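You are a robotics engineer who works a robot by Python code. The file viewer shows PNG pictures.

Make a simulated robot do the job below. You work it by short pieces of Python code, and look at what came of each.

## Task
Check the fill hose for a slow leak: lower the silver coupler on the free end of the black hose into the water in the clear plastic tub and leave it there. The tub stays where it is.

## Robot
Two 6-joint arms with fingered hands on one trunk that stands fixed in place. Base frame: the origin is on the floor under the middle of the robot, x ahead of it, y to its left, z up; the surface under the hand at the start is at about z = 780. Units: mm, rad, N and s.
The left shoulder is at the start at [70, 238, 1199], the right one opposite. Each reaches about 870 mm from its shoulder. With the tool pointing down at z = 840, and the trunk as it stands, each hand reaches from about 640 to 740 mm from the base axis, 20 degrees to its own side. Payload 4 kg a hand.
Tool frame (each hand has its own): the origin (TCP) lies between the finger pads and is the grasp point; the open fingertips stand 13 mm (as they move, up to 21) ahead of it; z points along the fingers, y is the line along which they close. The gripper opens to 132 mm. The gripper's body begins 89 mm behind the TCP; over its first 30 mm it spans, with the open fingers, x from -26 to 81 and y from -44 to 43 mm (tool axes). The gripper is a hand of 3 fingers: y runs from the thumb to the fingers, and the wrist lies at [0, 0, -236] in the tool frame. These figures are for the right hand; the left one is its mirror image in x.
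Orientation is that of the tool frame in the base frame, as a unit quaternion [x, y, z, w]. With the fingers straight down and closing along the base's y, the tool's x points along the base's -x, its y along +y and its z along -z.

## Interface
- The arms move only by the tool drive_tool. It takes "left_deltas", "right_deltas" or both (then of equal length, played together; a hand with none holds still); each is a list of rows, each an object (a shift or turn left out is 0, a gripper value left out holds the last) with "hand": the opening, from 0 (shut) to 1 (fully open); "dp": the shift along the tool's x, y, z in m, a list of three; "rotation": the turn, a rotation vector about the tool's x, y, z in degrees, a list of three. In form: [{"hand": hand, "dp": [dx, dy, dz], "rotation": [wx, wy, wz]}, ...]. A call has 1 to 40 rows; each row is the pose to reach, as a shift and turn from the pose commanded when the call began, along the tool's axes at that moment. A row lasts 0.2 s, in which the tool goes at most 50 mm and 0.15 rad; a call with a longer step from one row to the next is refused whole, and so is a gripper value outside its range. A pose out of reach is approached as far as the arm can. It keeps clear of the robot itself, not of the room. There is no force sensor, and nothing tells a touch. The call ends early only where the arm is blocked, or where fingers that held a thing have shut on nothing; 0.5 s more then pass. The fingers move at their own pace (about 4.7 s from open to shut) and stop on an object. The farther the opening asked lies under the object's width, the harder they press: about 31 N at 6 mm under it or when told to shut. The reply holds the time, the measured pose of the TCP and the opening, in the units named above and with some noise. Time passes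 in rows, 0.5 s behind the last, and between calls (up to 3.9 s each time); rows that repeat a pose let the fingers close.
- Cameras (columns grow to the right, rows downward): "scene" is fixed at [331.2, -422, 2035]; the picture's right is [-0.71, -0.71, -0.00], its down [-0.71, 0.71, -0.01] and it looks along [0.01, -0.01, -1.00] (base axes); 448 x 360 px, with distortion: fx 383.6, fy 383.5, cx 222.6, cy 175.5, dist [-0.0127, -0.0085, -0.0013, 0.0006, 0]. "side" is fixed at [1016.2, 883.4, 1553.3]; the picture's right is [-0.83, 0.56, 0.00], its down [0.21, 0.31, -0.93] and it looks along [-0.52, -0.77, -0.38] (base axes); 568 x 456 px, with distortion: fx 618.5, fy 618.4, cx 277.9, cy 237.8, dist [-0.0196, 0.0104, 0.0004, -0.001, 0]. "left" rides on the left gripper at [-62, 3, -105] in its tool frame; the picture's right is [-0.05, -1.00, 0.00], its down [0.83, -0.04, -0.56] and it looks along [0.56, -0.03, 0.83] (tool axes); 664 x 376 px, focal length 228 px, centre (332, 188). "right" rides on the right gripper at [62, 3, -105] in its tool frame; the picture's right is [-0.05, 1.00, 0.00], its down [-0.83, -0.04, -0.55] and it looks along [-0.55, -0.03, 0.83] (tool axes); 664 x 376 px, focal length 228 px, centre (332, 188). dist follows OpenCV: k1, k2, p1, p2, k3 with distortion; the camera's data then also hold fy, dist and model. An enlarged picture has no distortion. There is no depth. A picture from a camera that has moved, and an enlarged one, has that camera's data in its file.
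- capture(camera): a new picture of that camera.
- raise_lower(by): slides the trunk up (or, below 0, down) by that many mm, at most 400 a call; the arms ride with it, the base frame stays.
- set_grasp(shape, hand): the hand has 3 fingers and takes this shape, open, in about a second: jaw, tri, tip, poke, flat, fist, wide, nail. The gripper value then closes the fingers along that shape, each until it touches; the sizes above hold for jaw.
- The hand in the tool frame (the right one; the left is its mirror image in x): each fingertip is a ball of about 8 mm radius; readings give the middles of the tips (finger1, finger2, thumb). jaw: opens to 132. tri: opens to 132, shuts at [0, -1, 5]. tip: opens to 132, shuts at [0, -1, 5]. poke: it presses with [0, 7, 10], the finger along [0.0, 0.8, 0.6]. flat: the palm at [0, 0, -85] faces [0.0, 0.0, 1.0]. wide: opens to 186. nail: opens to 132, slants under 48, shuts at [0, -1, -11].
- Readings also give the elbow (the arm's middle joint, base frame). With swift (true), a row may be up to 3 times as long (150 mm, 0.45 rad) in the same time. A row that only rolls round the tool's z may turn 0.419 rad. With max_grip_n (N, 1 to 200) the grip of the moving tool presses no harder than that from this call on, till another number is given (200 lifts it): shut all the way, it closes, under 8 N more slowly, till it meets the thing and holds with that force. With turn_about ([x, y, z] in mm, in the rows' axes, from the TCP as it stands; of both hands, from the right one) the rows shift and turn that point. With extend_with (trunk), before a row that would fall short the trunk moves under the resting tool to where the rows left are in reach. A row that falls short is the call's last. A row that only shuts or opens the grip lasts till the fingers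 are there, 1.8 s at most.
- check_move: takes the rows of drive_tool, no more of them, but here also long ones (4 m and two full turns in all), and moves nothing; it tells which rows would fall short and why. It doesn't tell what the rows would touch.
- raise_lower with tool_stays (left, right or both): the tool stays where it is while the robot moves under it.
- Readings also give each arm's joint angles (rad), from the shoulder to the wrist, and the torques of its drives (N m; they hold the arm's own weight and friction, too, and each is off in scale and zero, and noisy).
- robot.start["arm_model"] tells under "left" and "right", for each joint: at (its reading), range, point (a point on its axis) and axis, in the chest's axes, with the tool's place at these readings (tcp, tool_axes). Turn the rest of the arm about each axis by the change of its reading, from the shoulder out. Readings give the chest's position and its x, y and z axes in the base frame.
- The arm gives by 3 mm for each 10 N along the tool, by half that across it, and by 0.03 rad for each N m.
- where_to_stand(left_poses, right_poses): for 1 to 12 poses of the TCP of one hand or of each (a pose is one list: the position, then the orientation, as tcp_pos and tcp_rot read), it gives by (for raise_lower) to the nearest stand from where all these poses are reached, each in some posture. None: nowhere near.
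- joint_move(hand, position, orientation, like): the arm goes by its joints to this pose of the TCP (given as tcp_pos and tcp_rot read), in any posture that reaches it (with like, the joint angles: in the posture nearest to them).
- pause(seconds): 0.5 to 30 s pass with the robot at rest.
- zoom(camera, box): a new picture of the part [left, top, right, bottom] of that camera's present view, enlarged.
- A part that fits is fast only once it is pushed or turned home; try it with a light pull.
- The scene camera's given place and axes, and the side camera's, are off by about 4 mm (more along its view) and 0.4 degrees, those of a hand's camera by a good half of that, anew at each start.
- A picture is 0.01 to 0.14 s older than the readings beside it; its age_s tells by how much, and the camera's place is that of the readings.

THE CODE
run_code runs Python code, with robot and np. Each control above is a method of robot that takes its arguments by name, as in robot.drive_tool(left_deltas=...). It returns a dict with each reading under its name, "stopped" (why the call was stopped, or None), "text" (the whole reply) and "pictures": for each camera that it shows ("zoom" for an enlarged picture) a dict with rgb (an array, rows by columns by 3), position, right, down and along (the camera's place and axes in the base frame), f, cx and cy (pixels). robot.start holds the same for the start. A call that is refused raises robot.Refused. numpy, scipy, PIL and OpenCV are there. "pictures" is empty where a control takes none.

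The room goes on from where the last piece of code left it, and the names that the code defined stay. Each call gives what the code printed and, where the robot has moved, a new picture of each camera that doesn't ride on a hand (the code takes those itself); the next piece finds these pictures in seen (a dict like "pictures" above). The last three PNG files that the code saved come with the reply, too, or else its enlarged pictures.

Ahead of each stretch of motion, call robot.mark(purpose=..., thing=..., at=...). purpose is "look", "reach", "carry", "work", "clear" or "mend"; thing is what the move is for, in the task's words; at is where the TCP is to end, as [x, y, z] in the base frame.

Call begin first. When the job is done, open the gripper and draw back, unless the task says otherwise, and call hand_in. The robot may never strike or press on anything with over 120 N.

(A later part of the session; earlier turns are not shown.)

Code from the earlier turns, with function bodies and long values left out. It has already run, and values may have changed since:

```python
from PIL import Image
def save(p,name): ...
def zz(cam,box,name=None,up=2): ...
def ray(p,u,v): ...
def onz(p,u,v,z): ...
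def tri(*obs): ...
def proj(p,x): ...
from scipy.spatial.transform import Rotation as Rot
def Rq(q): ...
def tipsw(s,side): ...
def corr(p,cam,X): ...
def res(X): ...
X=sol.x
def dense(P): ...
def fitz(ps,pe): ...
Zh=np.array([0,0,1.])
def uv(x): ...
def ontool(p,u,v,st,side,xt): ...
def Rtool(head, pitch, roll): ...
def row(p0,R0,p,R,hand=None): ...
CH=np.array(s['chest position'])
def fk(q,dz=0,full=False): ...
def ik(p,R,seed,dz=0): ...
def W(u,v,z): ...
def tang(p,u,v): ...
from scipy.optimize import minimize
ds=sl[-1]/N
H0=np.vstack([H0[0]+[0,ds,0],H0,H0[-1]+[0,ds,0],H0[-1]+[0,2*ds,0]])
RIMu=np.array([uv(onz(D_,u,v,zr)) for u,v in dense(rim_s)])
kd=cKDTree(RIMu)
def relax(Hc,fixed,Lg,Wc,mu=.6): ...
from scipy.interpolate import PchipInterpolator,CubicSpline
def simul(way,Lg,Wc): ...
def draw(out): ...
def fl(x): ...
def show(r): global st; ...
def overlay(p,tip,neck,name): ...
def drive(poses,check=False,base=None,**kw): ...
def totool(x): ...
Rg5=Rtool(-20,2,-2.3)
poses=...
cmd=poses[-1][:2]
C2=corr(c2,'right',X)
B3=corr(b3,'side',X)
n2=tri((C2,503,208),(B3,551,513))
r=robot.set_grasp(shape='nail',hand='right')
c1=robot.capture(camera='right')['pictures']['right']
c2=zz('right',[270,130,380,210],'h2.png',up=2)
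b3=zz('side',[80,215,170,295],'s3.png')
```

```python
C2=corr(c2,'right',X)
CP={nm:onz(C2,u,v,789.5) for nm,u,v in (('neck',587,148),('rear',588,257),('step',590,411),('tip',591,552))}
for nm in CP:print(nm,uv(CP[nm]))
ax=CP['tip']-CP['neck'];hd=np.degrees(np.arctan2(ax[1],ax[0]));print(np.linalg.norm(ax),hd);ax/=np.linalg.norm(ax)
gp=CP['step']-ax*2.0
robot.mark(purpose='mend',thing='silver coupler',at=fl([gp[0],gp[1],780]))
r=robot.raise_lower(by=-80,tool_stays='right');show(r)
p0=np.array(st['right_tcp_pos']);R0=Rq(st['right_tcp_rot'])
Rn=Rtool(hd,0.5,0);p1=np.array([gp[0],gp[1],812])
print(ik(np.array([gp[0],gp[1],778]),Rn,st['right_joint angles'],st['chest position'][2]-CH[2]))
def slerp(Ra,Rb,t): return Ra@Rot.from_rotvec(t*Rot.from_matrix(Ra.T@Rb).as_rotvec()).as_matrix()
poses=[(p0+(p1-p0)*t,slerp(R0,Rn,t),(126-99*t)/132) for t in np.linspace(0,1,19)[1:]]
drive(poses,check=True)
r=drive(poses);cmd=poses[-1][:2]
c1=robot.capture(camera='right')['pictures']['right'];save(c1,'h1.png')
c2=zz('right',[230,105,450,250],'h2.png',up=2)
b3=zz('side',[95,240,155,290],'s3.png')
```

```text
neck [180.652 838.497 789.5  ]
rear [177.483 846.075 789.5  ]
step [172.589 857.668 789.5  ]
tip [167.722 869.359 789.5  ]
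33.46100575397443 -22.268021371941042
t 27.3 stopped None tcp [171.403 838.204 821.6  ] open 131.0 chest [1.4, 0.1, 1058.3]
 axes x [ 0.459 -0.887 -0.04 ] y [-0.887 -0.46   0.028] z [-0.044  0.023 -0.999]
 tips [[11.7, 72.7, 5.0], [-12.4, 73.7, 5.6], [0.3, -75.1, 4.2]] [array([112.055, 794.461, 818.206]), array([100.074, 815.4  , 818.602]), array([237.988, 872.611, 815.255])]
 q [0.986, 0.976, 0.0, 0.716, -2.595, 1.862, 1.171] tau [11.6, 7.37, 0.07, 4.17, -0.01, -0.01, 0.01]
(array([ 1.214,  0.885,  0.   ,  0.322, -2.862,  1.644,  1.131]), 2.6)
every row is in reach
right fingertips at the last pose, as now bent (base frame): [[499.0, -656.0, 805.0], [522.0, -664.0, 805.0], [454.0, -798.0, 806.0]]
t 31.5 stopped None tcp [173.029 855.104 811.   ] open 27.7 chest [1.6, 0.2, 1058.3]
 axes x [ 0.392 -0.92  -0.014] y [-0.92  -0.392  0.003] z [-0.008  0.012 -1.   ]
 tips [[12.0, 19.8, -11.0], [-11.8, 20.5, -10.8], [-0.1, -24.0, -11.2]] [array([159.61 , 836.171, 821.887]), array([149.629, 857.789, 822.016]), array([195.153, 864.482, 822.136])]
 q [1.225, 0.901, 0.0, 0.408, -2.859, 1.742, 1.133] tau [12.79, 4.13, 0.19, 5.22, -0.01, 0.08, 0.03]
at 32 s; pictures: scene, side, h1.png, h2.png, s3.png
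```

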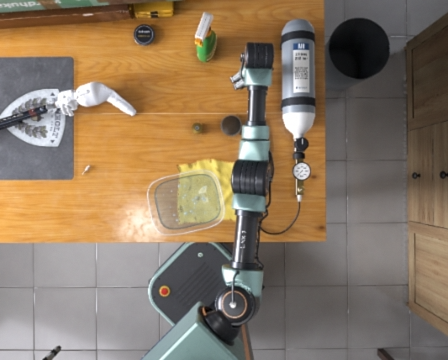

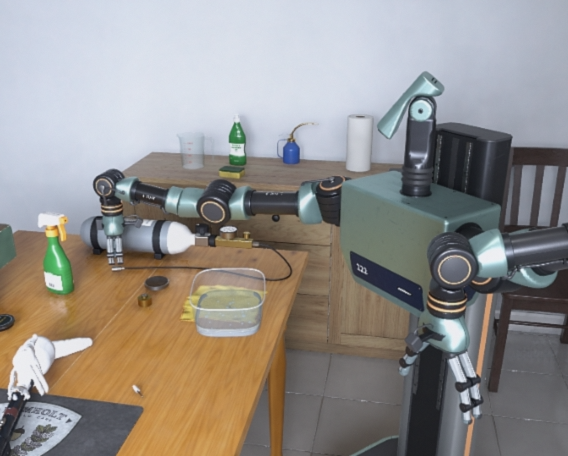

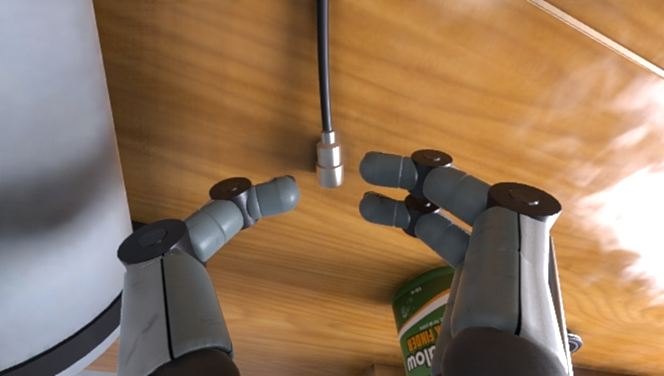

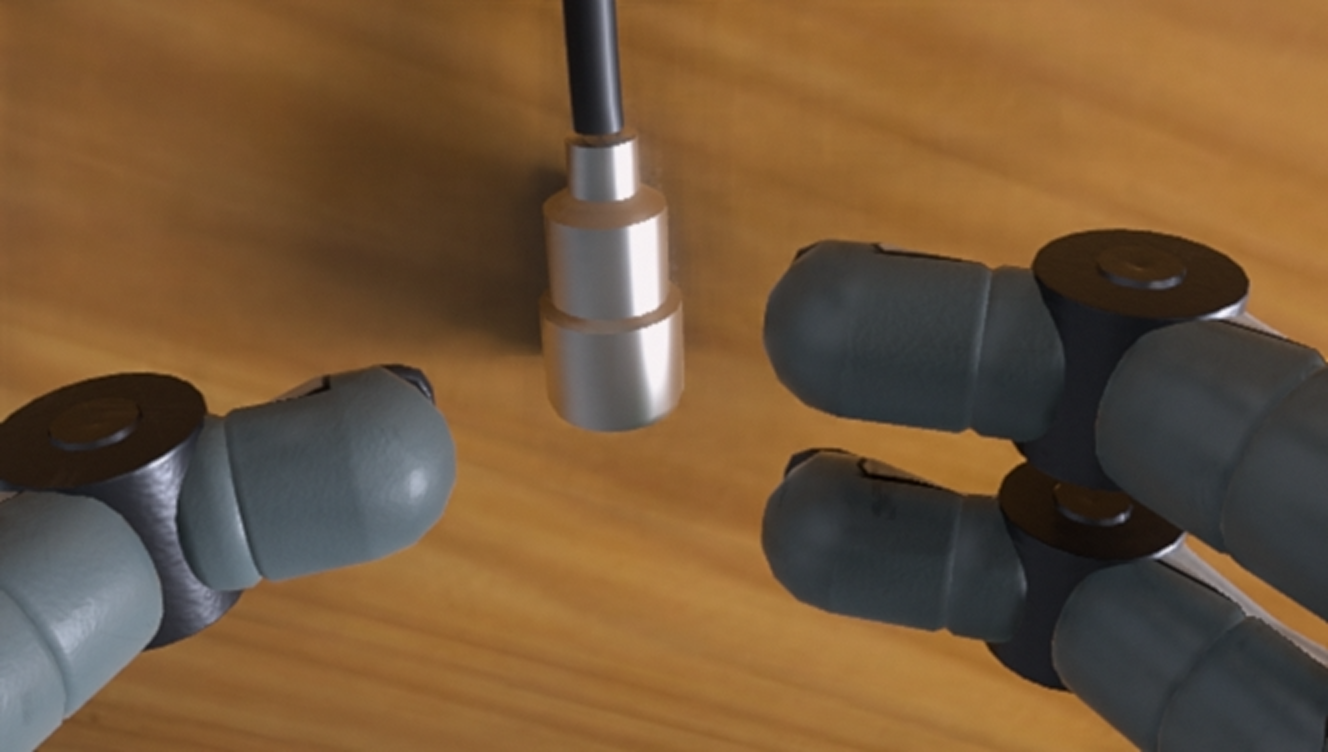

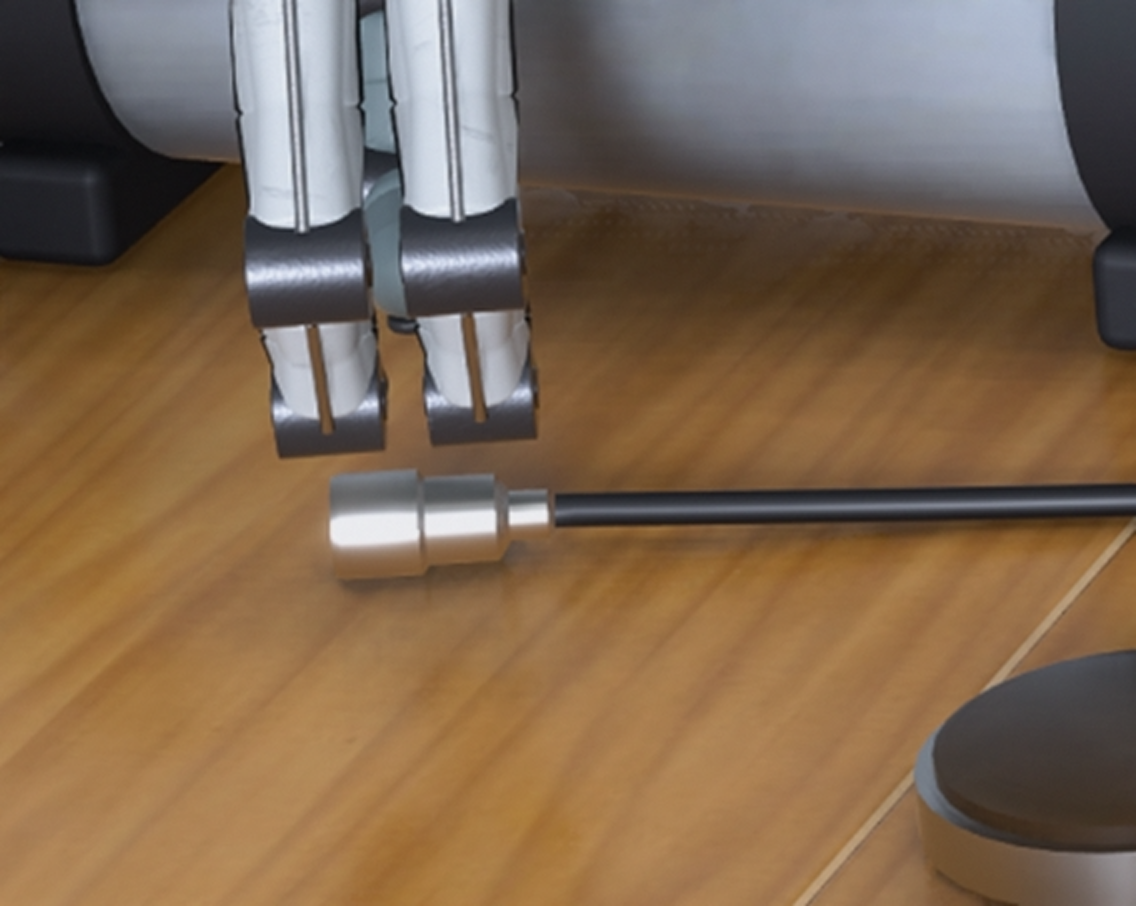

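```python
C2=corr(c2,'right',X)
for nm,u,v in (('neck',602,137),('rear',605,205),('step',611,305),('tip',615,395)):print(nm,uv(onz(C2,u,v,789.5)))
Rn2=Rtool(hd,1.6,0)
pg=CP['step']-ax*3.0+Rn2[:,1]*1.4;pg[2]=779
print(uv(pg),ik(pg,Rn2,st['right_joint angles'],st['chest position'][2]-CH[2]))
p0,R0=cmd
poses=[]
for t,z in ((.5,806),(.85,797),(1,789),(1,783.5),(1,780.5),(1,779)):
    p=p0+(pg-p0)*t;p[2]=z;poses.append((p,slerp(R0,Rn2,t),None))
drive(poses,check=True,base=cmd)
r=drive(poses,base=cmd);cmd=poses[-1][:2]
c2=zz('right',[230,115,450,260],'h2.png',up=2)
b3=zz('side',[95,240,155,290],'s3.png')
```

```text
neck [180.671 839.432 789.5  ]
rear [177.681 846.823 789.5  ]
step [172.711 858.609 789.5  ]
tip [167.923 870.414 789.5  ]
[172.457 854.36  779.   ] (array([ 1.149,  0.897,  0.   ,  0.406, -2.802,  1.671,  1.152]), 0.0)
every row is in reach
right fingertips at the last pose, as now bent (base frame): [[478.0, -703.0, 788.0], [501.0, -712.0, 789.0], [473.0, -749.0, 789.0]]
t 33.3 stopped None tcp [173.312 853.69  777.2  ] open 27.4 chest [1.5, 0.3, 1058.3]
 axes x [ 0.385 -0.923 -0.023] y [-0.923 -0.385 -0.004] z [-0.006  0.023 -1.   ]
 tips [[12.4, 21.1, -10.8], [-12.2, 20.9, -10.3], [0.0, -23.5, -12.1]] [array([158.666, 833.885, 787.635]), array([149.385, 856.674, 787.705]), array([195.071, 862.455, 789.381])]
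 q [1.121, 0.902, 0.0, 0.438, -2.78, 1.686, 1.161] tau [12.92, 4.8, -0.03, 4.45, -0.11, 0.01, 0.0]
at 33 s; pictures: scene, side, h2.png, s3.png
```

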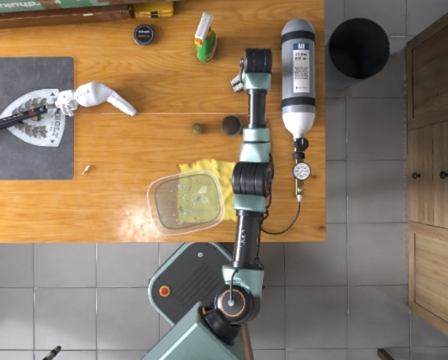

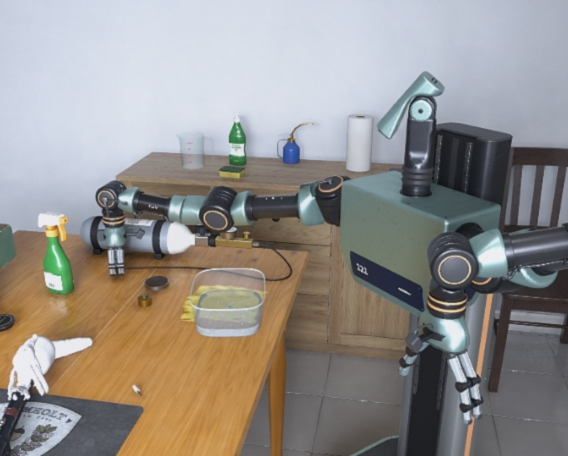

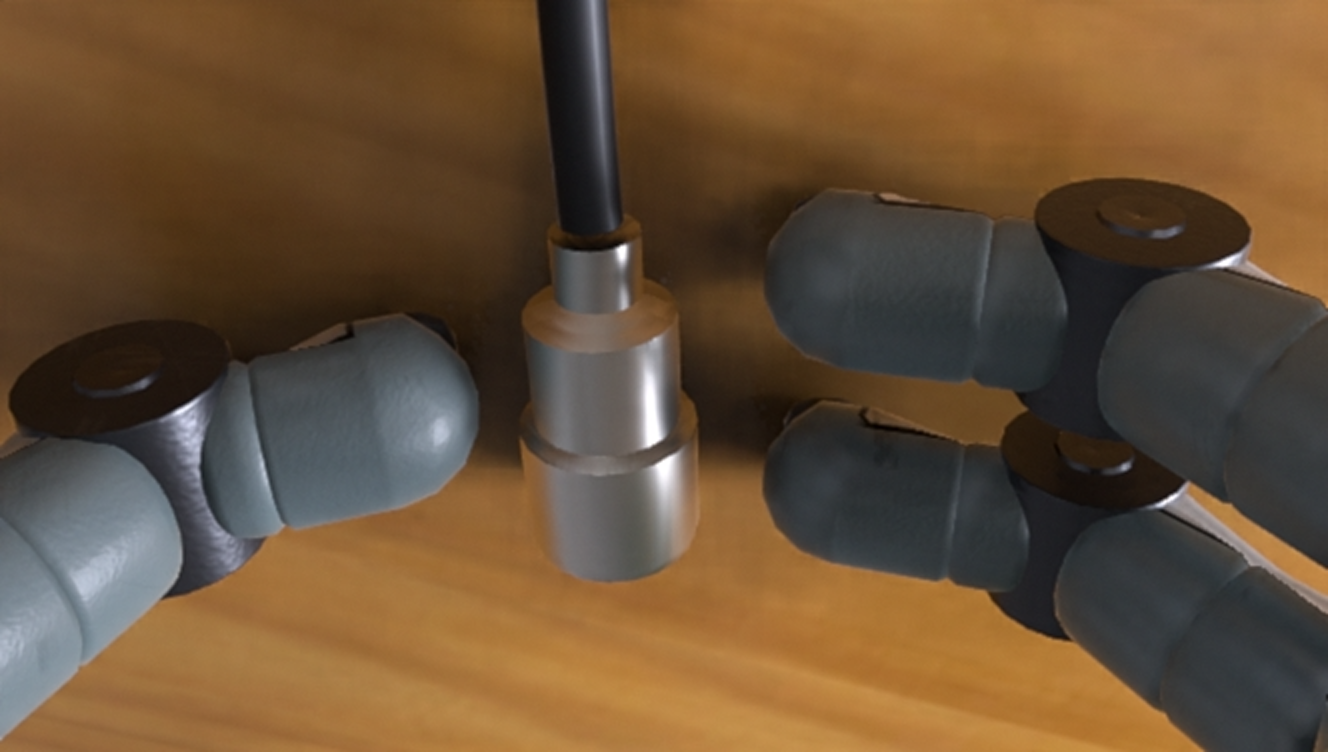

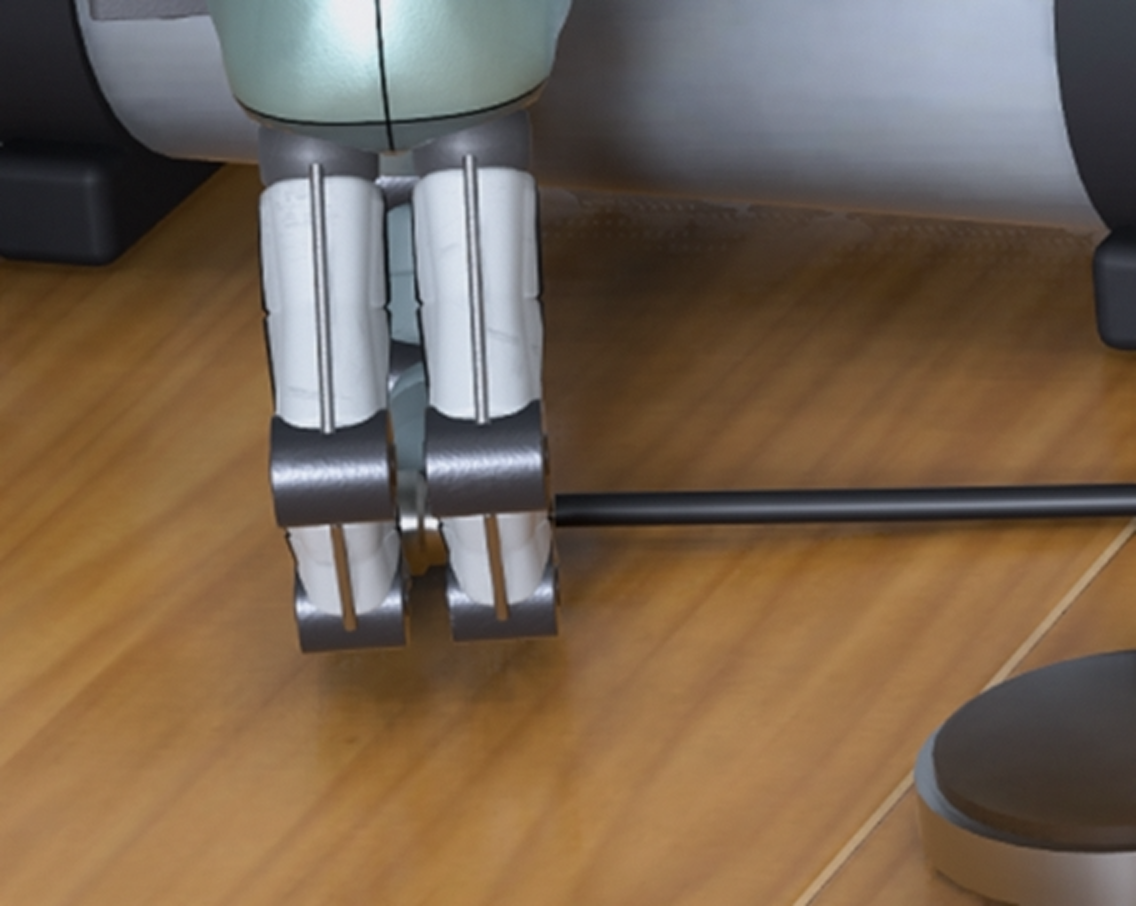

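```python
p=cmd[0]-Zh*1.3
poses=[(p,Rn2,None),(p,Rn2,0)]
r=drive(poses,base=cmd,max_grip_n=5);cmd=poses[-1][:2]
c2=zz('right',[230,115,450,260],'h2.png',up=2)
b3=zz('side',[95,240,155,290],'s3.png')
```

```text
t 34.9 stopped None tcp [172.181 855.104 776.8  ] open 13.1 chest [1.4, 0.4, 1058.3]
 axes x [ 0.388 -0.921 -0.021] y [-0.922 -0.388 -0.004] z [-0.005  0.021 -1.   ]
 tips [[12.0, 11.9, -12.0], [-12.3, 12.5, -11.6], [0.5, -17.3, -12.8]] [array([165.928, 839.175, 788.495]), array([155.938, 861.338, 788.608]), array([188.375, 861.092, 789.656])]
 q [1.138, 0.897, 0.0, 0.415, -2.796, 1.676, 1.154] tau [11.84, 5.27, 0.13, 3.99, -0.02, 0.14, 0.01]
at 35 s; pictures: scene, side, h2.png, s3.png
```

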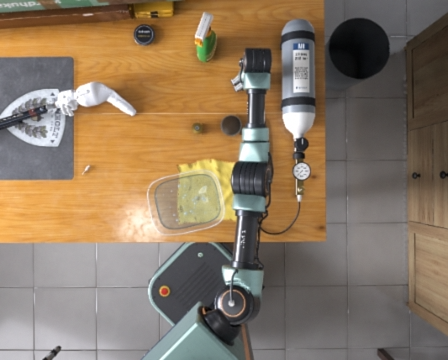

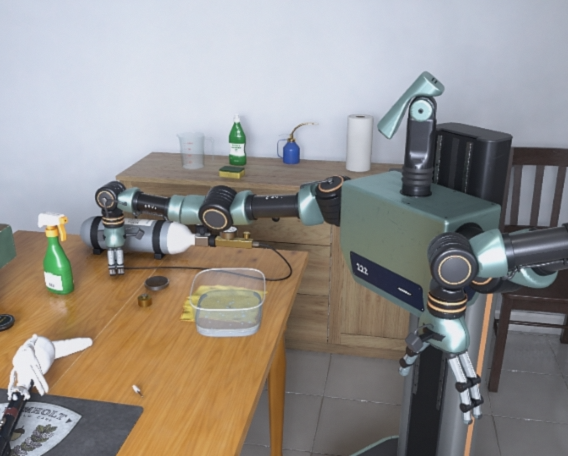

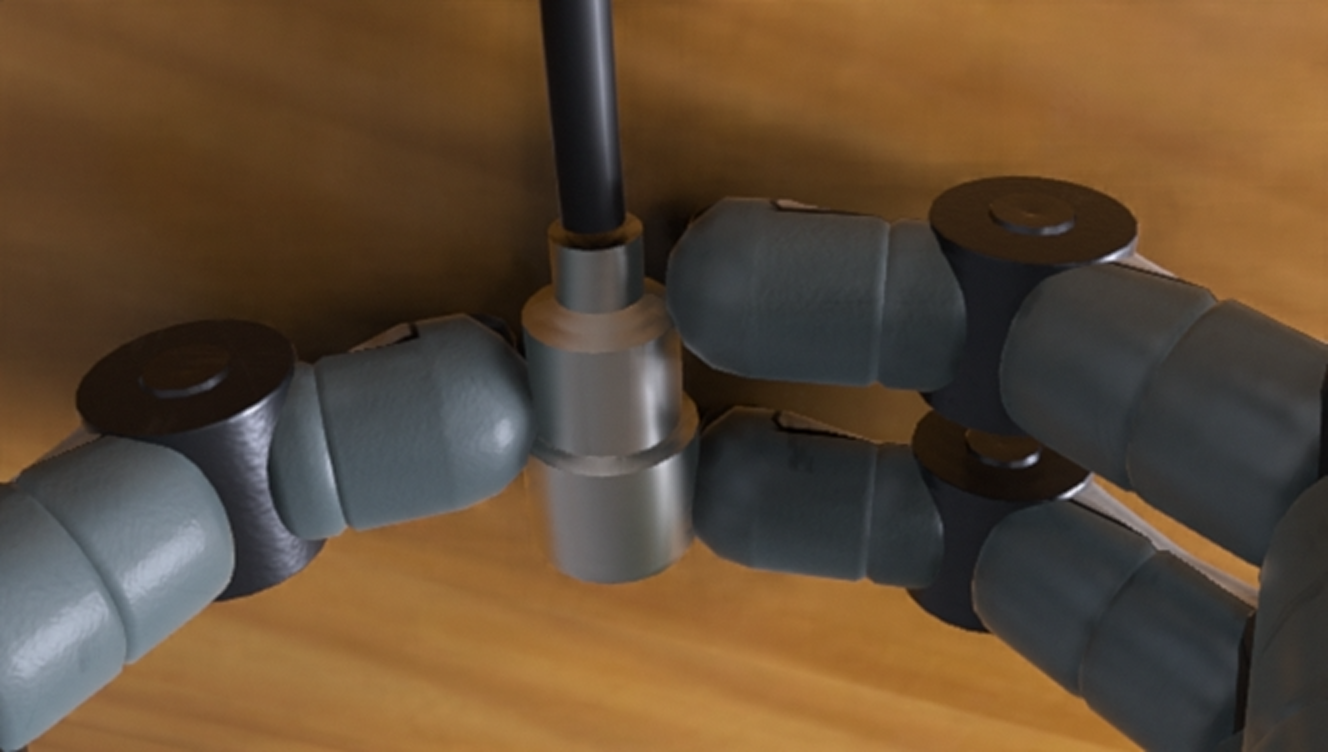

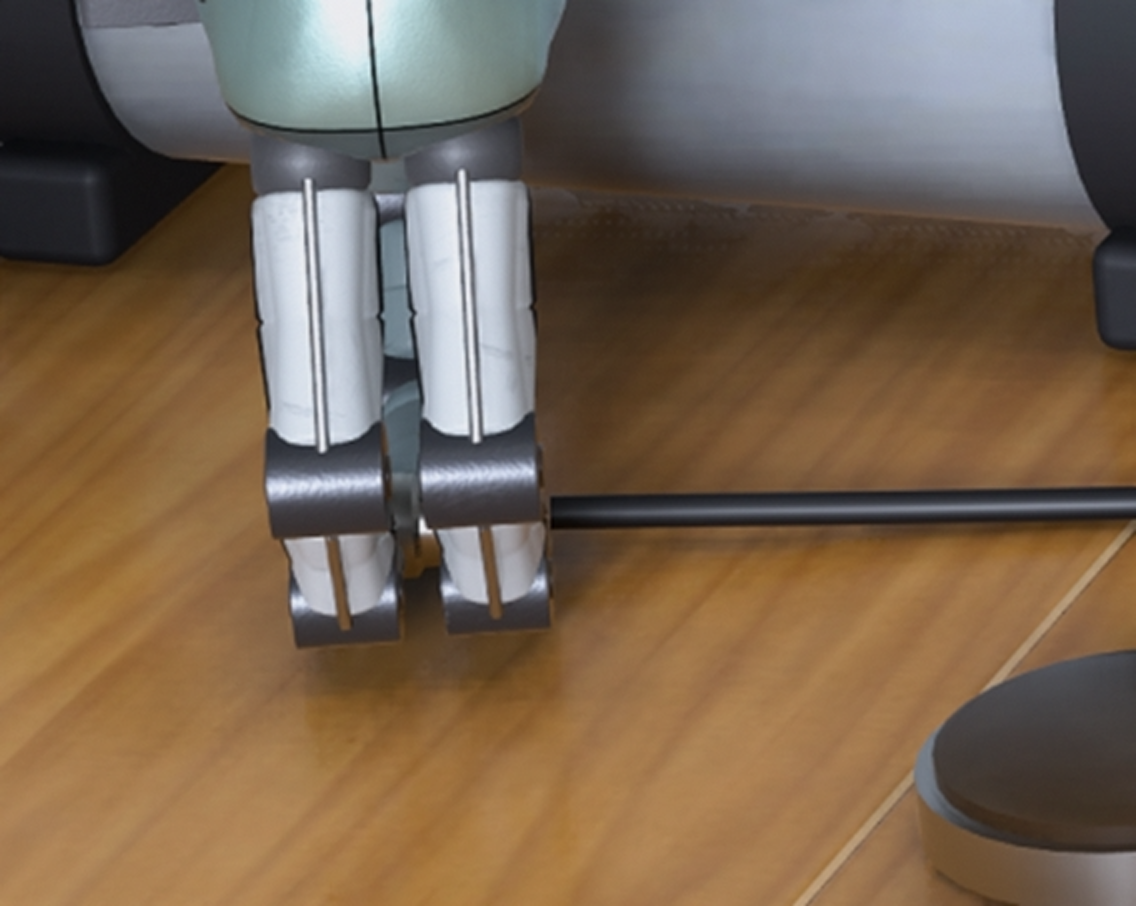

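```python
robot.mark(purpose='carry',thing='silver coupler',at=fl(W(-45,460,790)))
p=cmd[0]
poses=[(p+Zh*dz_,Rn2,None) for dz_ in (0.3,1.2,4,10,18)]
drive(poses,check=True,base=cmd)
r=drive(poses,base=cmd);cmd=poses[-1][:2]
c2=zz('right',[230,115,450,260],'h2.png',up=2)
b3=zz('side',[95,240,155,290],'s3.png')
```

```text
every row is in reach
right fingertips at the last pose, as now bent (base frame): [[475.0, -711.0, 806.0], [498.0, -719.0, 805.0], [475.0, -742.0, 807.0]]
t 36.6 stopped None tcp [173.383 853.478 793.8  ] open 11.3 chest [1.7, 0.1, 1058.3]
 axes x [ 0.388 -0.921 -0.021] y [-0.922 -0.388 -0.004] z [-0.005  0.021 -1.   ]
 tips [[11.7, 13.3, -11.7], [-12.3, 12.5, -11.6], [0.2, -16.2, -12.1]] [array([165.723, 837.288, 805.196]), array([157.14 , 859.711, 805.608]), array([188.444, 859.329, 805.958])]
 q [1.136, 0.909, 0.0, 0.469, -2.789, 1.728, 1.164] tau [13.21, 5.61, 0.1, 4.9, 0.0, 0.15, 0.05]
at 37 s; pictures: scene, side, h2.png, s3.png
```

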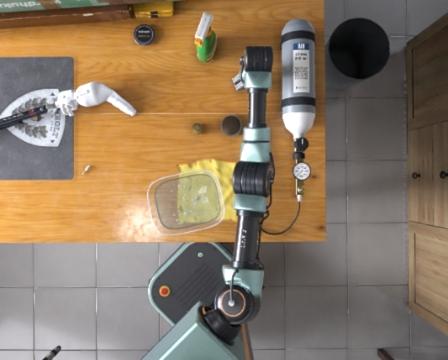

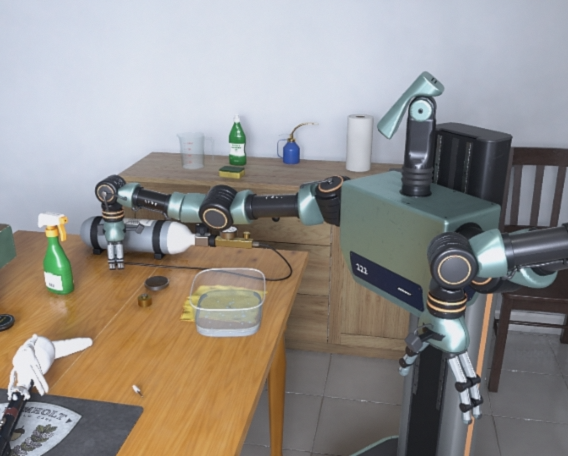

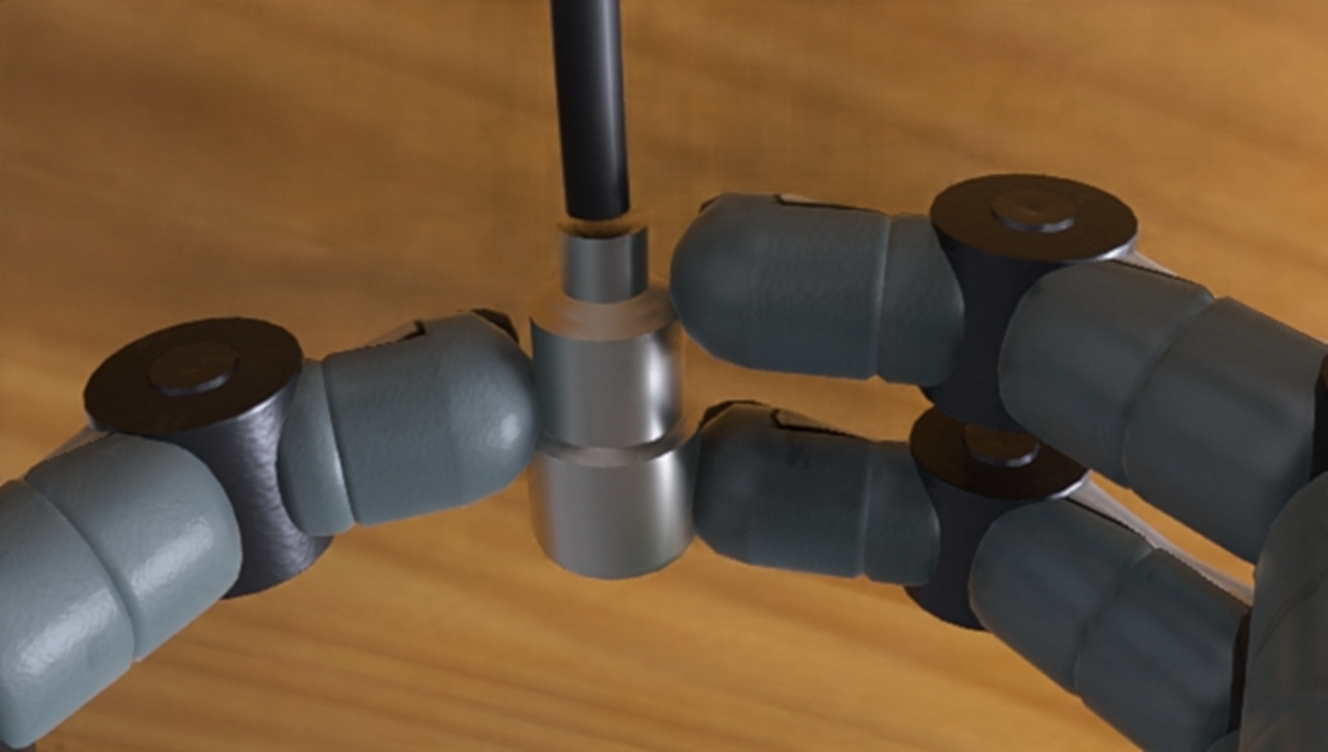

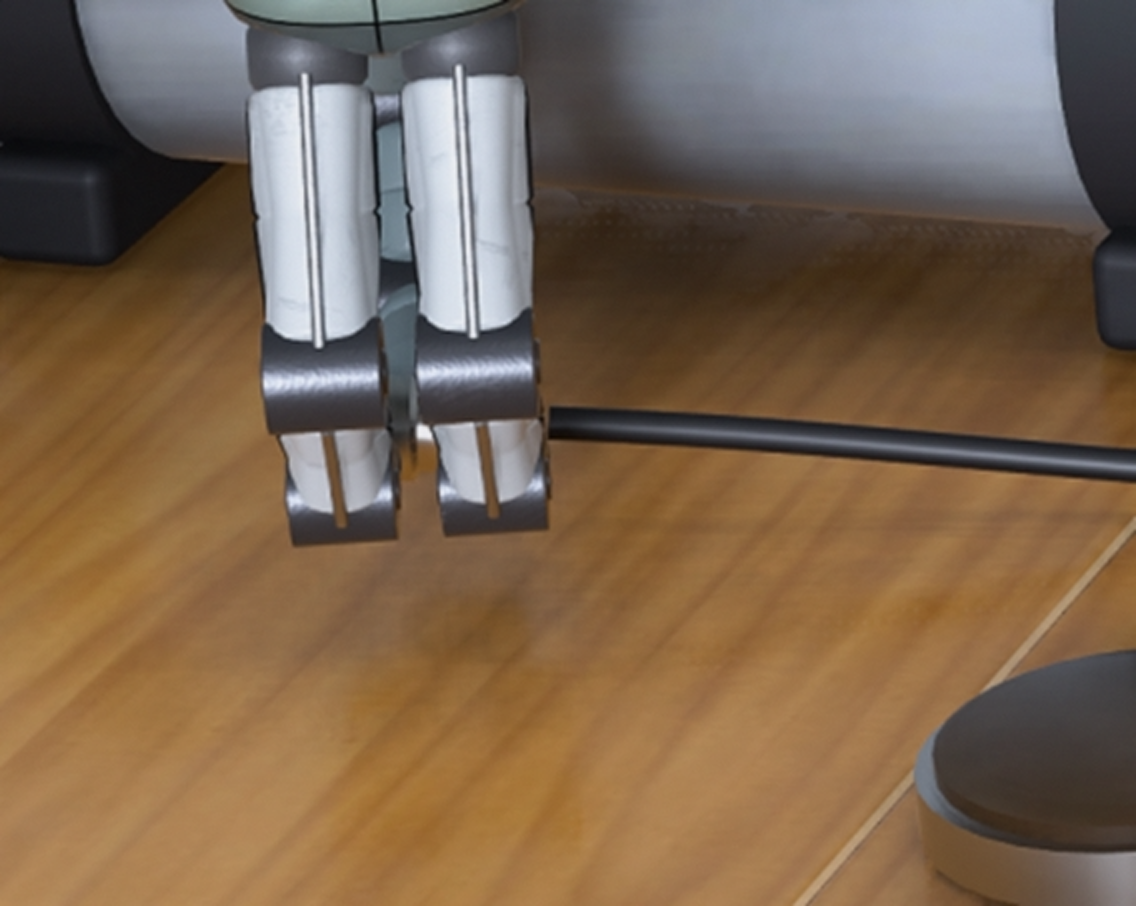

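```python
b4=zz('side',[100,225,305,305],'s4.png');B4=corr(b4,'side',X)
c1=robot.capture(camera='right')['pictures']['right'];save(c1,'h1.png')
a4=zz('scene',[200,40,340,250],'a4.png');A4=corr(a4,'scene',X)
grip0=c2
```

```text
at 37 s; pictures: s4.png, h1.png, a4.png
```

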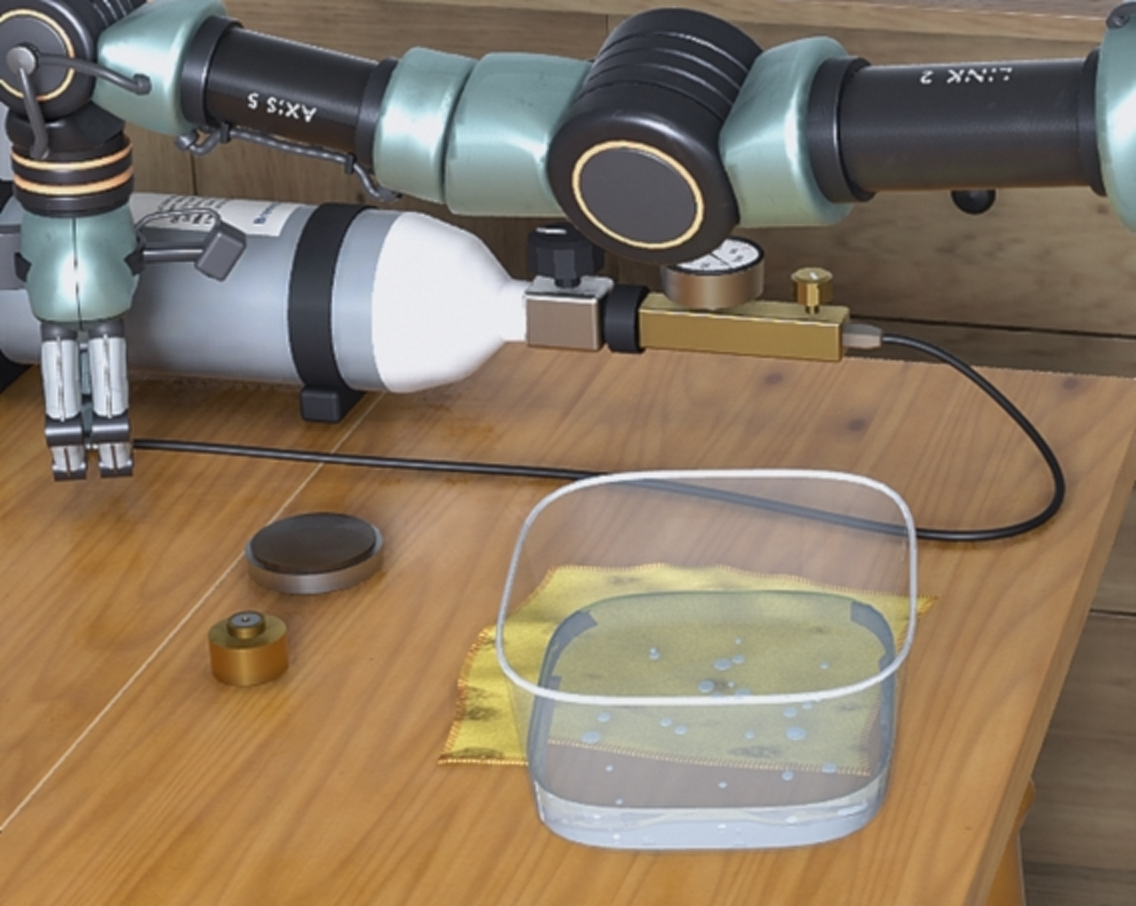

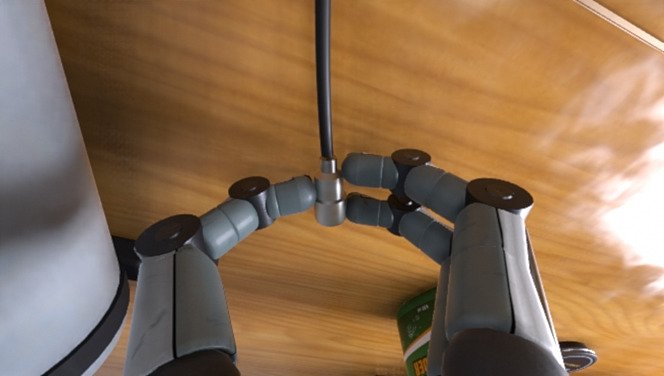

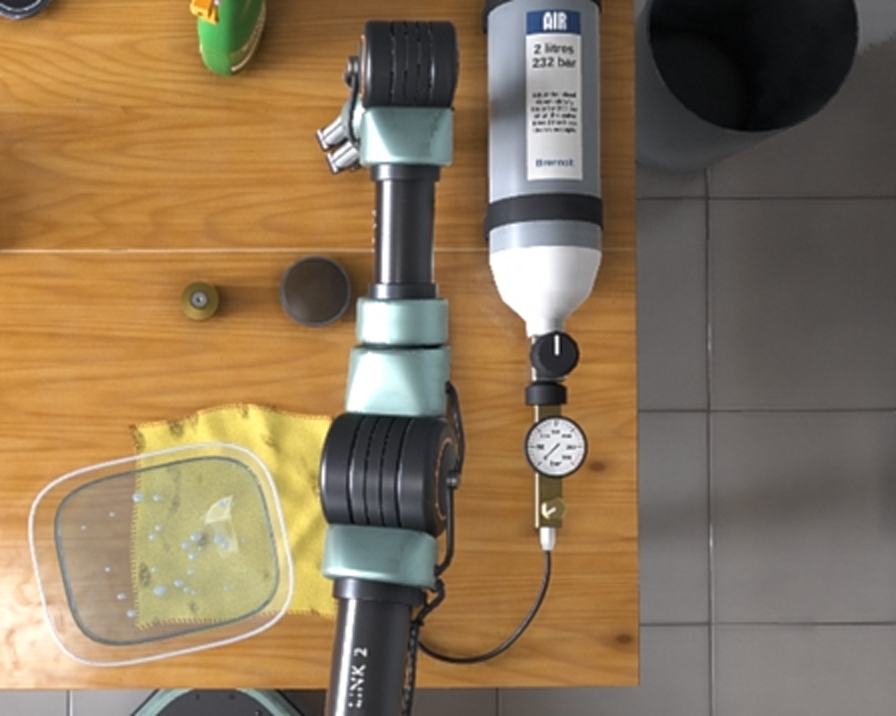

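```python
def relax(Hc,fixed,Lg,Wc,mu=.4,Hp=None,it=600):
    n=len(Hc);w=np.ones(n)*ds;w[-2:]+=np.array([.8,.2])*Wc;EI=Lg**3;kb=np.ones(n-2)*EI/ds**3;kb[-1]*=5
    fl_=np.ones(n)*783.3;fl_[-3:]=789
    fr=mu*w*(Hc[:,2]<fl_+1);free=np.ones(n,bool);free[fixed]=False;ks=800
    ts=np.linspace(0,1,3,endpoint=False);RR=12
    def E(x):
        H=Hc.copy();H[free]=x.reshape(-1,3);g=np.zeros_like(H)
        e=np.diff(H,axis=0);L=np.linalg.norm(e,axis=1);en=.5*ks*np.sum((L-ds)**2);t=(ks*(L-ds)/L)[:,None]*e;g[1:]+=t;g[:-1]-=t
        c=np.diff(e,axis=0);en+=.5*np.sum(kb[:,None]*c*c);c=c*kb[:,None];g[2:]+=c;g[1:-1]-=2*c;g[:-2]+=c
        en+=np.sum(w*(H[:,2]-784));g[:,2]+=w
        pe=np.minimum(H[:,2]-fl_,0);en+=.5*300*np.sum(pe**2);g[:,2]+=300*pe
        m=H[:,:2]-Hc[:,:2];r=np.sqrt(np.sum(m*m,1)+.02);en+=np.sum(fr*r);g[:,:2]+=(fr/r)[:,None]*m
        en+=.5*.4*np.sum((H-Hc)**2);g+=.4*(H-Hc)
        for t in ts:
            Q=H[20:-1]*(1-t)+H[21:]*t+[0,0,7];di,ii=kd.query(Q,distance_upper_bound=RR);o=np.where(di<RR)[0]
            for a_ in o:
                en+=.5*150*(RR-di[a_])**2;ff=-150*(RR-di[a_])*(Q[a_]-RIMu[ii[a_]])/di[a_];g[20+a_]+=ff*(1-t);g[21+a_]+=ff*t
        return en,g[free].ravel()
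    so=minimize(E,Hc[free].ravel(),jac=True,method='L-BFGS-B',options=dict(maxiter=it))
    H=Hc.copy();H[free]=so.x.reshape(-1,3);return H
def ang(H):
    d=H[-1]-H[-3];return round((np.degrees(np.arctan2(d[1],d[0]))%360)-135),round(np.degrees(np.arcsin(d[2]/np.linalg.norm(d))))
def simul(way,Lg,Wc,clamp=False,ns=8):
    sp=PchipInterpolator(np.arange(len(way)),np.array(way,float));H=H0.copy();out=[]
    for t in np.linspace(0,1,12):
        H[-2]=H0[-2]+(np.array([173,854,789])-H0[-2])*t;H=relax(H,[0,1,-2],Lg,Wc)
    for k_,t in enumerate(np.linspace(0,len(way)-1,ns*(len(way)-1)+1)):
        x=sp(t);H[-2]=x[:3]
        if clamp:
            hd_,pt=np.radians(x[3]+135),np.radians(x[4]);dv=np.array([np.cos(hd_)*np.cos(pt),np.sin(hd_)*np.cos(pt),np.sin(pt)]);H[-3]=H[-2]-dv*ds;H[-1]=H[-2]+dv*ds
        H=relax(H,[0,1,-3,-2,-1] if clamp else [0,1,-2],Lg,Wc)
        if k_%ns==0:print(x[:3],ang(H),'M',round(Lg**3*np.linalg.norm(H[-4]-2*H[-3]+H[-2])/ds**2))
        if k_%2==0:out.append(H.copy())
    for _ in range(25):H=relax(H,[0,1],Lg,Wc*.87)
    print('released',H[-2],ang(H));out.append(H);return out
way=[(173,854,806),(150,800,850),(95,700,895),(35,590,915),(-15,505,905),(-40,470,850),(-45,460,797)]
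ims=[draw(simul(way,Lg,Wc)) for Lg,Wc in ((100,800),(130,600))]
Image.fromarray(np.hstack(ims)).save('sim.png')
```

```text
[173. 854. 806.] (-5, 11) M 1884
[150. 800. 850.] (30, 34) M 2343
[ 95. 700. 895.] (78, 39) M 2351
[ 35. 590. 915.] (110, 38) M 1951
[-15. 505. 905.] (124, 25) M 2531
[-40. 470. 850.] (124, -24) M 3490
[-45. 460. 797.] (123, -37) M 3714
released [-79.668 438.897 788.668] (116, -7)
[173. 854. 806.] (-42, 12) M 1245
[150. 800. 850.] (-61, 32) M 555
[ 95. 700. 895.] (-81, 52) M 1807
[ 35. 590. 915.] (-107, 63) M 3515
[-15. 505. 905.] (151, 20) M 9976
[-40. 470. 850.] (128, -24) M 6322
[-45. 460. 797.] (123, -36) M 4982
released [-149.302  514.458  793.708] (-9, -22)
at 37 s; pictures: sim.png
```

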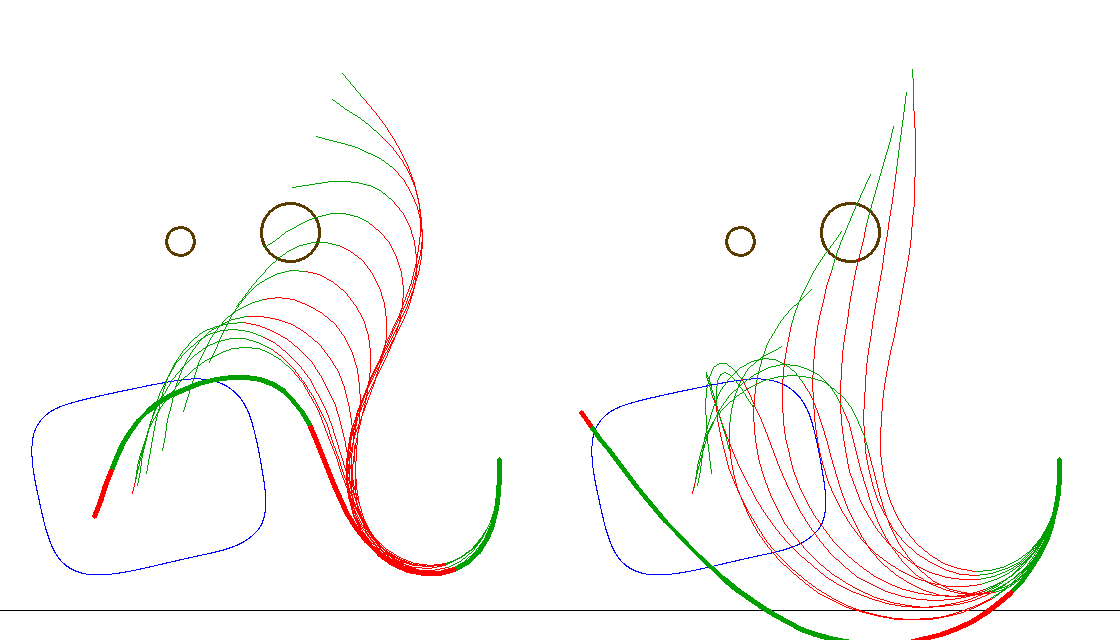

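```python
way=[(173,854,806,-22,2),(165,812,862,3,20),(130,720,915,42,28),(60,600,928,78,22),(-15,510,905,92,10),(-45,468,850,92,0),(-50,458,797,92,-5)]
ims=[]
for Lg,Wc in ((85,800),(105,800)):
    out=simul(way,Lg,Wc,clamp=True);ims.append(draw(out))
    print('min z near tin',min([H[np.linalg.norm(H[:,:2]-[110,708],axis=1)<38,2].min(initial=999) for H in out]))
Image.fromarray(np.hstack(ims)).save('sim.png')
CO=np.array([0,-2,-10.5])
for dz in (-141,-80,-20,40,100):
    q=np.array(st['right_joint angles']);print('dz',dz)
    for w_ in way[1:]:
        o=[]
        for ro in (0,12):
            R=Rtool(w_[3],w_[4],ro);q,er=ik(W(*w_[:3])-R@CO,R,q,dz);o.append((q[[0,1,3,4,5]].round(2),er,uv(fk(q,dz,True)[2][3]).round()))
        print('  ',w_[:2],*o[0],'|',*o[1])
```

```text
[173. 854. 806.] (-22, 2) M 6479
[165. 812. 862.] (3, 20) M 5929
[130. 720. 915.] (42, 28) M 5953
[ 60. 600. 928.] (78, 22) M 5388
[-15. 510. 905.] (92, 10) M 7277
[-45. 468. 850.] (92, 0) M 6613
[-50. 458. 797.] (92, -5) M 8743
released [-61.002 453.544 788.574] (107, -6)
min z near tin 902.6109000490829
[173. 854. 806.] (-22, 2) M 7584
[165. 812. 862.] (3, 20) M 7305
[130. 720. 915.] (42, 28) M 7881
[ 60. 600. 928.] (78, 22) M 6558
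[-15. 510. 905.] (92, 10) M 9062
[-45. 468. 850.] (92, 0) M 11074
[-50. 458. 797.] (92, -5) M 15357
released [-93.741 462.985 787.999] (98, -1)
min z near tin 902.9532570101147
dz -141
   (165, 812) [ 0.05  1.57  1.22 -1.45  1.31] 4.1 [ 324.  465. 1060.] | [ 0.04  1.57  1.36 -1.7   1.26] 18.7 [ 324.  465. 1060.]
   (130, 720) [ 0.2   1.57  1.23 -1.21  1.6 ] 38.4 [ 325.  465. 1065.] | [ 0.23  1.57  1.32 -1.33  1.49] 71.3 [ 325.  464. 1065.]
   (60, 600) [ 0.25  1.57  1.7  -1.17  1.75] 34.5 [ 325.  464. 1066.] | [ 0.29  1.57  1.76 -1.24  1.64] 69.1 [ 325.  464. 1067.]
   (-15, 510) [ 0.05  1.92  2.19 -1.11  1.32] 0.0 [ 315.  448. 1168.] | [ 0.25  1.57  2.29 -1.41  1.53] 24.0 [ 325.  464. 1066.]
   (-45, 468) [ 0.23  1.09  2.42 -1.71  2.01] 31.8 [275. 463. 922.] | [ 0.23  1.01  2.51 -1.89  2.01] 5.6 [264. 457. 900.]
   (-50, 458) [ 0.05  0.99  2.47 -1.98  2.01] 45.4 [280. 434. 884.] | [ 0.04  0.87  2.51 -2.2   2.01] 23.9 [265. 417. 853.]
dz -80
   (165, 812) [-0.14  1.57  1.22 -1.37  1.12] 2.1 [ 324.  465. 1115.] | [-0.15  1.57  1.37 -1.67  1.07] 16.2 [ 324.  465. 1115.]
   (130, 720) [-0.01  1.57  1.22 -1.12  1.43] 42.7 [ 324.  465. 1119.] | [ 0.    1.57  1.3  -1.25  1.29] 76.6 [ 324.  465. 1120.]
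   (60, 600) [ 0.06  1.57  1.7  -1.19  1.59] 42.0 [ 324.  465. 1121.] | [ 0.08  1.57  1.75 -1.27  1.46] 77.7 [ 324.  465. 1122.]
   (-15, 510) [-0.07  1.75  2.22 -1.32  1.31] 0.0 [ 318.  464. 1175.] | [ 0.02  1.57  2.31 -1.55  1.38] 29.2 [ 324.  465. 1120.]
   (-45, 468) [ 0.07  0.94  2.4  -1.97  2.01] 26.9 [271. 431. 933.] | [ 0.03  0.84  2.5  -2.2   2.01] 0.0 [260. 412. 906.]
   (-50, 458) [-0.09  0.77  2.4  -2.29  2.01] 42.3 [269. 382. 887.] | [-0.14  0.58  2.49 -2.6   2.01] 13.5 [248. 336. 850.]
dz -20
   (165, 812) [-0.    1.35  1.18 -1.62  1.17] 0.0 [ 319.  459. 1108.] | [-0.34  1.57  1.38 -1.66  0.86] 4.5 [ 325.  464. 1170.]
   (130, 720) [-0.22  1.57  1.22 -1.02  1.24] 37.7 [ 325.  464. 1173.] | [-0.23  1.57  1.3  -1.14  1.07] 71.6 [ 325.  464. 1173.]
   (60, 600) [-0.13  1.57  1.69 -1.21  1.41] 40.3 [ 324.  465. 1176.] | [-0.14  1.57  1.74 -1.28  1.26] 76.2 [ 324.  465. 1175.]
   (-15, 510) [-0.32  1.86  2.2  -1.37  1.05] 0.0 [ 296.  475. 1256.] | [-0.2   1.57  2.3  -1.71  1.2 ] 25.7 [ 325.  465. 1173.]
   (-45, 468) [-0.05  0.74  2.33 -2.25  2.01] 22.7 [259. 383. 942.] | [-0.13  0.7   2.44 -2.44  1.91] 0.0 [266. 361. 932.]
   (-50, 458) [-0.15  0.43  2.28 -2.72  2.01] 30.4 [223. 301. 887.] | [-0.22  0.36  2.38 -2.86  1.92] 5.1 [225. 271. 880.]
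dz 40
   (165, 812) [ 0.09  1.17  1.09 -1.79  1.16] 0.0 [ 299.  455. 1118.] | [-0.11  1.25  1.31 -1.97  0.99] 0.0 [ 321.  446. 1137.]
   (130, 720) [-0.42  1.57  1.25 -0.91  1.03] 23.7 [ 326.  463. 1227.] | [-0.45  1.57  1.32 -1.01  0.82] 55.9 [ 326.  463. 1226.]
   (60, 600) [-0.32  1.57  1.69 -1.21  1.21] 29.6 [ 325.  464. 1230.] | [-0.35  1.57  1.73 -1.27  1.02] 64.3 [ 325.  464. 1229.]
   (-15, 510) [-0.62  2.07  2.15 -1.35  0.7 ] 0.0 [ 238.  496. 1347.] | [-0.42  1.57  2.26 -1.85  1.  ] 13.3 [ 326.  463. 1227.]
   (-45, 468) [-0.11  0.48  2.22 -2.58  2.01] 11.1 [224. 323. 954.] | [-0.24  0.54  2.34 -2.64  1.79] 0.0 [262. 308. 966.]
   (-50, 458) [-0.15  0.3   2.13 -2.86  1.96] 17.8 [197. 273. 932.] | [-0.31  0.36  2.25 -2.86  1.7 ] 15.3 [244. 254. 945.]
dz 100
   (165, 812) [ 0.18  1.02  0.93 -1.91  1.13] 0.0 [ 270.  453. 1141.] | [-0.    1.06  1.18 -2.13  0.98] 0.0 [ 295.  436. 1142.]
   (130, 720) [-0.61  1.57  1.3  -0.8   0.83] 0.8 [ 328.  461. 1283.] | [-0.66  1.57  1.37 -0.87  0.58] 29.4 [ 329.  461. 1281.]
   (60, 600) [-0.5   1.57  1.69 -1.2   1.  ] 10.1 [ 327.  462. 1285.] | [-0.56  1.57  1.72 -1.24  0.78] 41.9 [ 327.  462. 1284.]
   (-15, 510) [-0.9   2.27  2.06 -1.28  0.39] 0.0 [ 165.  518. 1405.] | [-0.79  1.92  2.19 -1.98  0.5 ] 0.0 [ 261.  501. 1356.]
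   (-45, 468) [-1.11  2.57  2.13 -2.31  0.24] 32.7 [  62.  521. 1391.] | [-1.13  2.57  2.22 -2.86  0.43] 22.6 [  61.  521. 1387.]
   (-50, 458) [-1.15  2.57  2.14 -2.45  0.3 ] 75.1 [  60.  523. 1382.] | [-1.15  2.57  2.21 -2.86  0.46] 72.3 [  60.  523. 1382.]
at 37 s; pictures: sim.png
```

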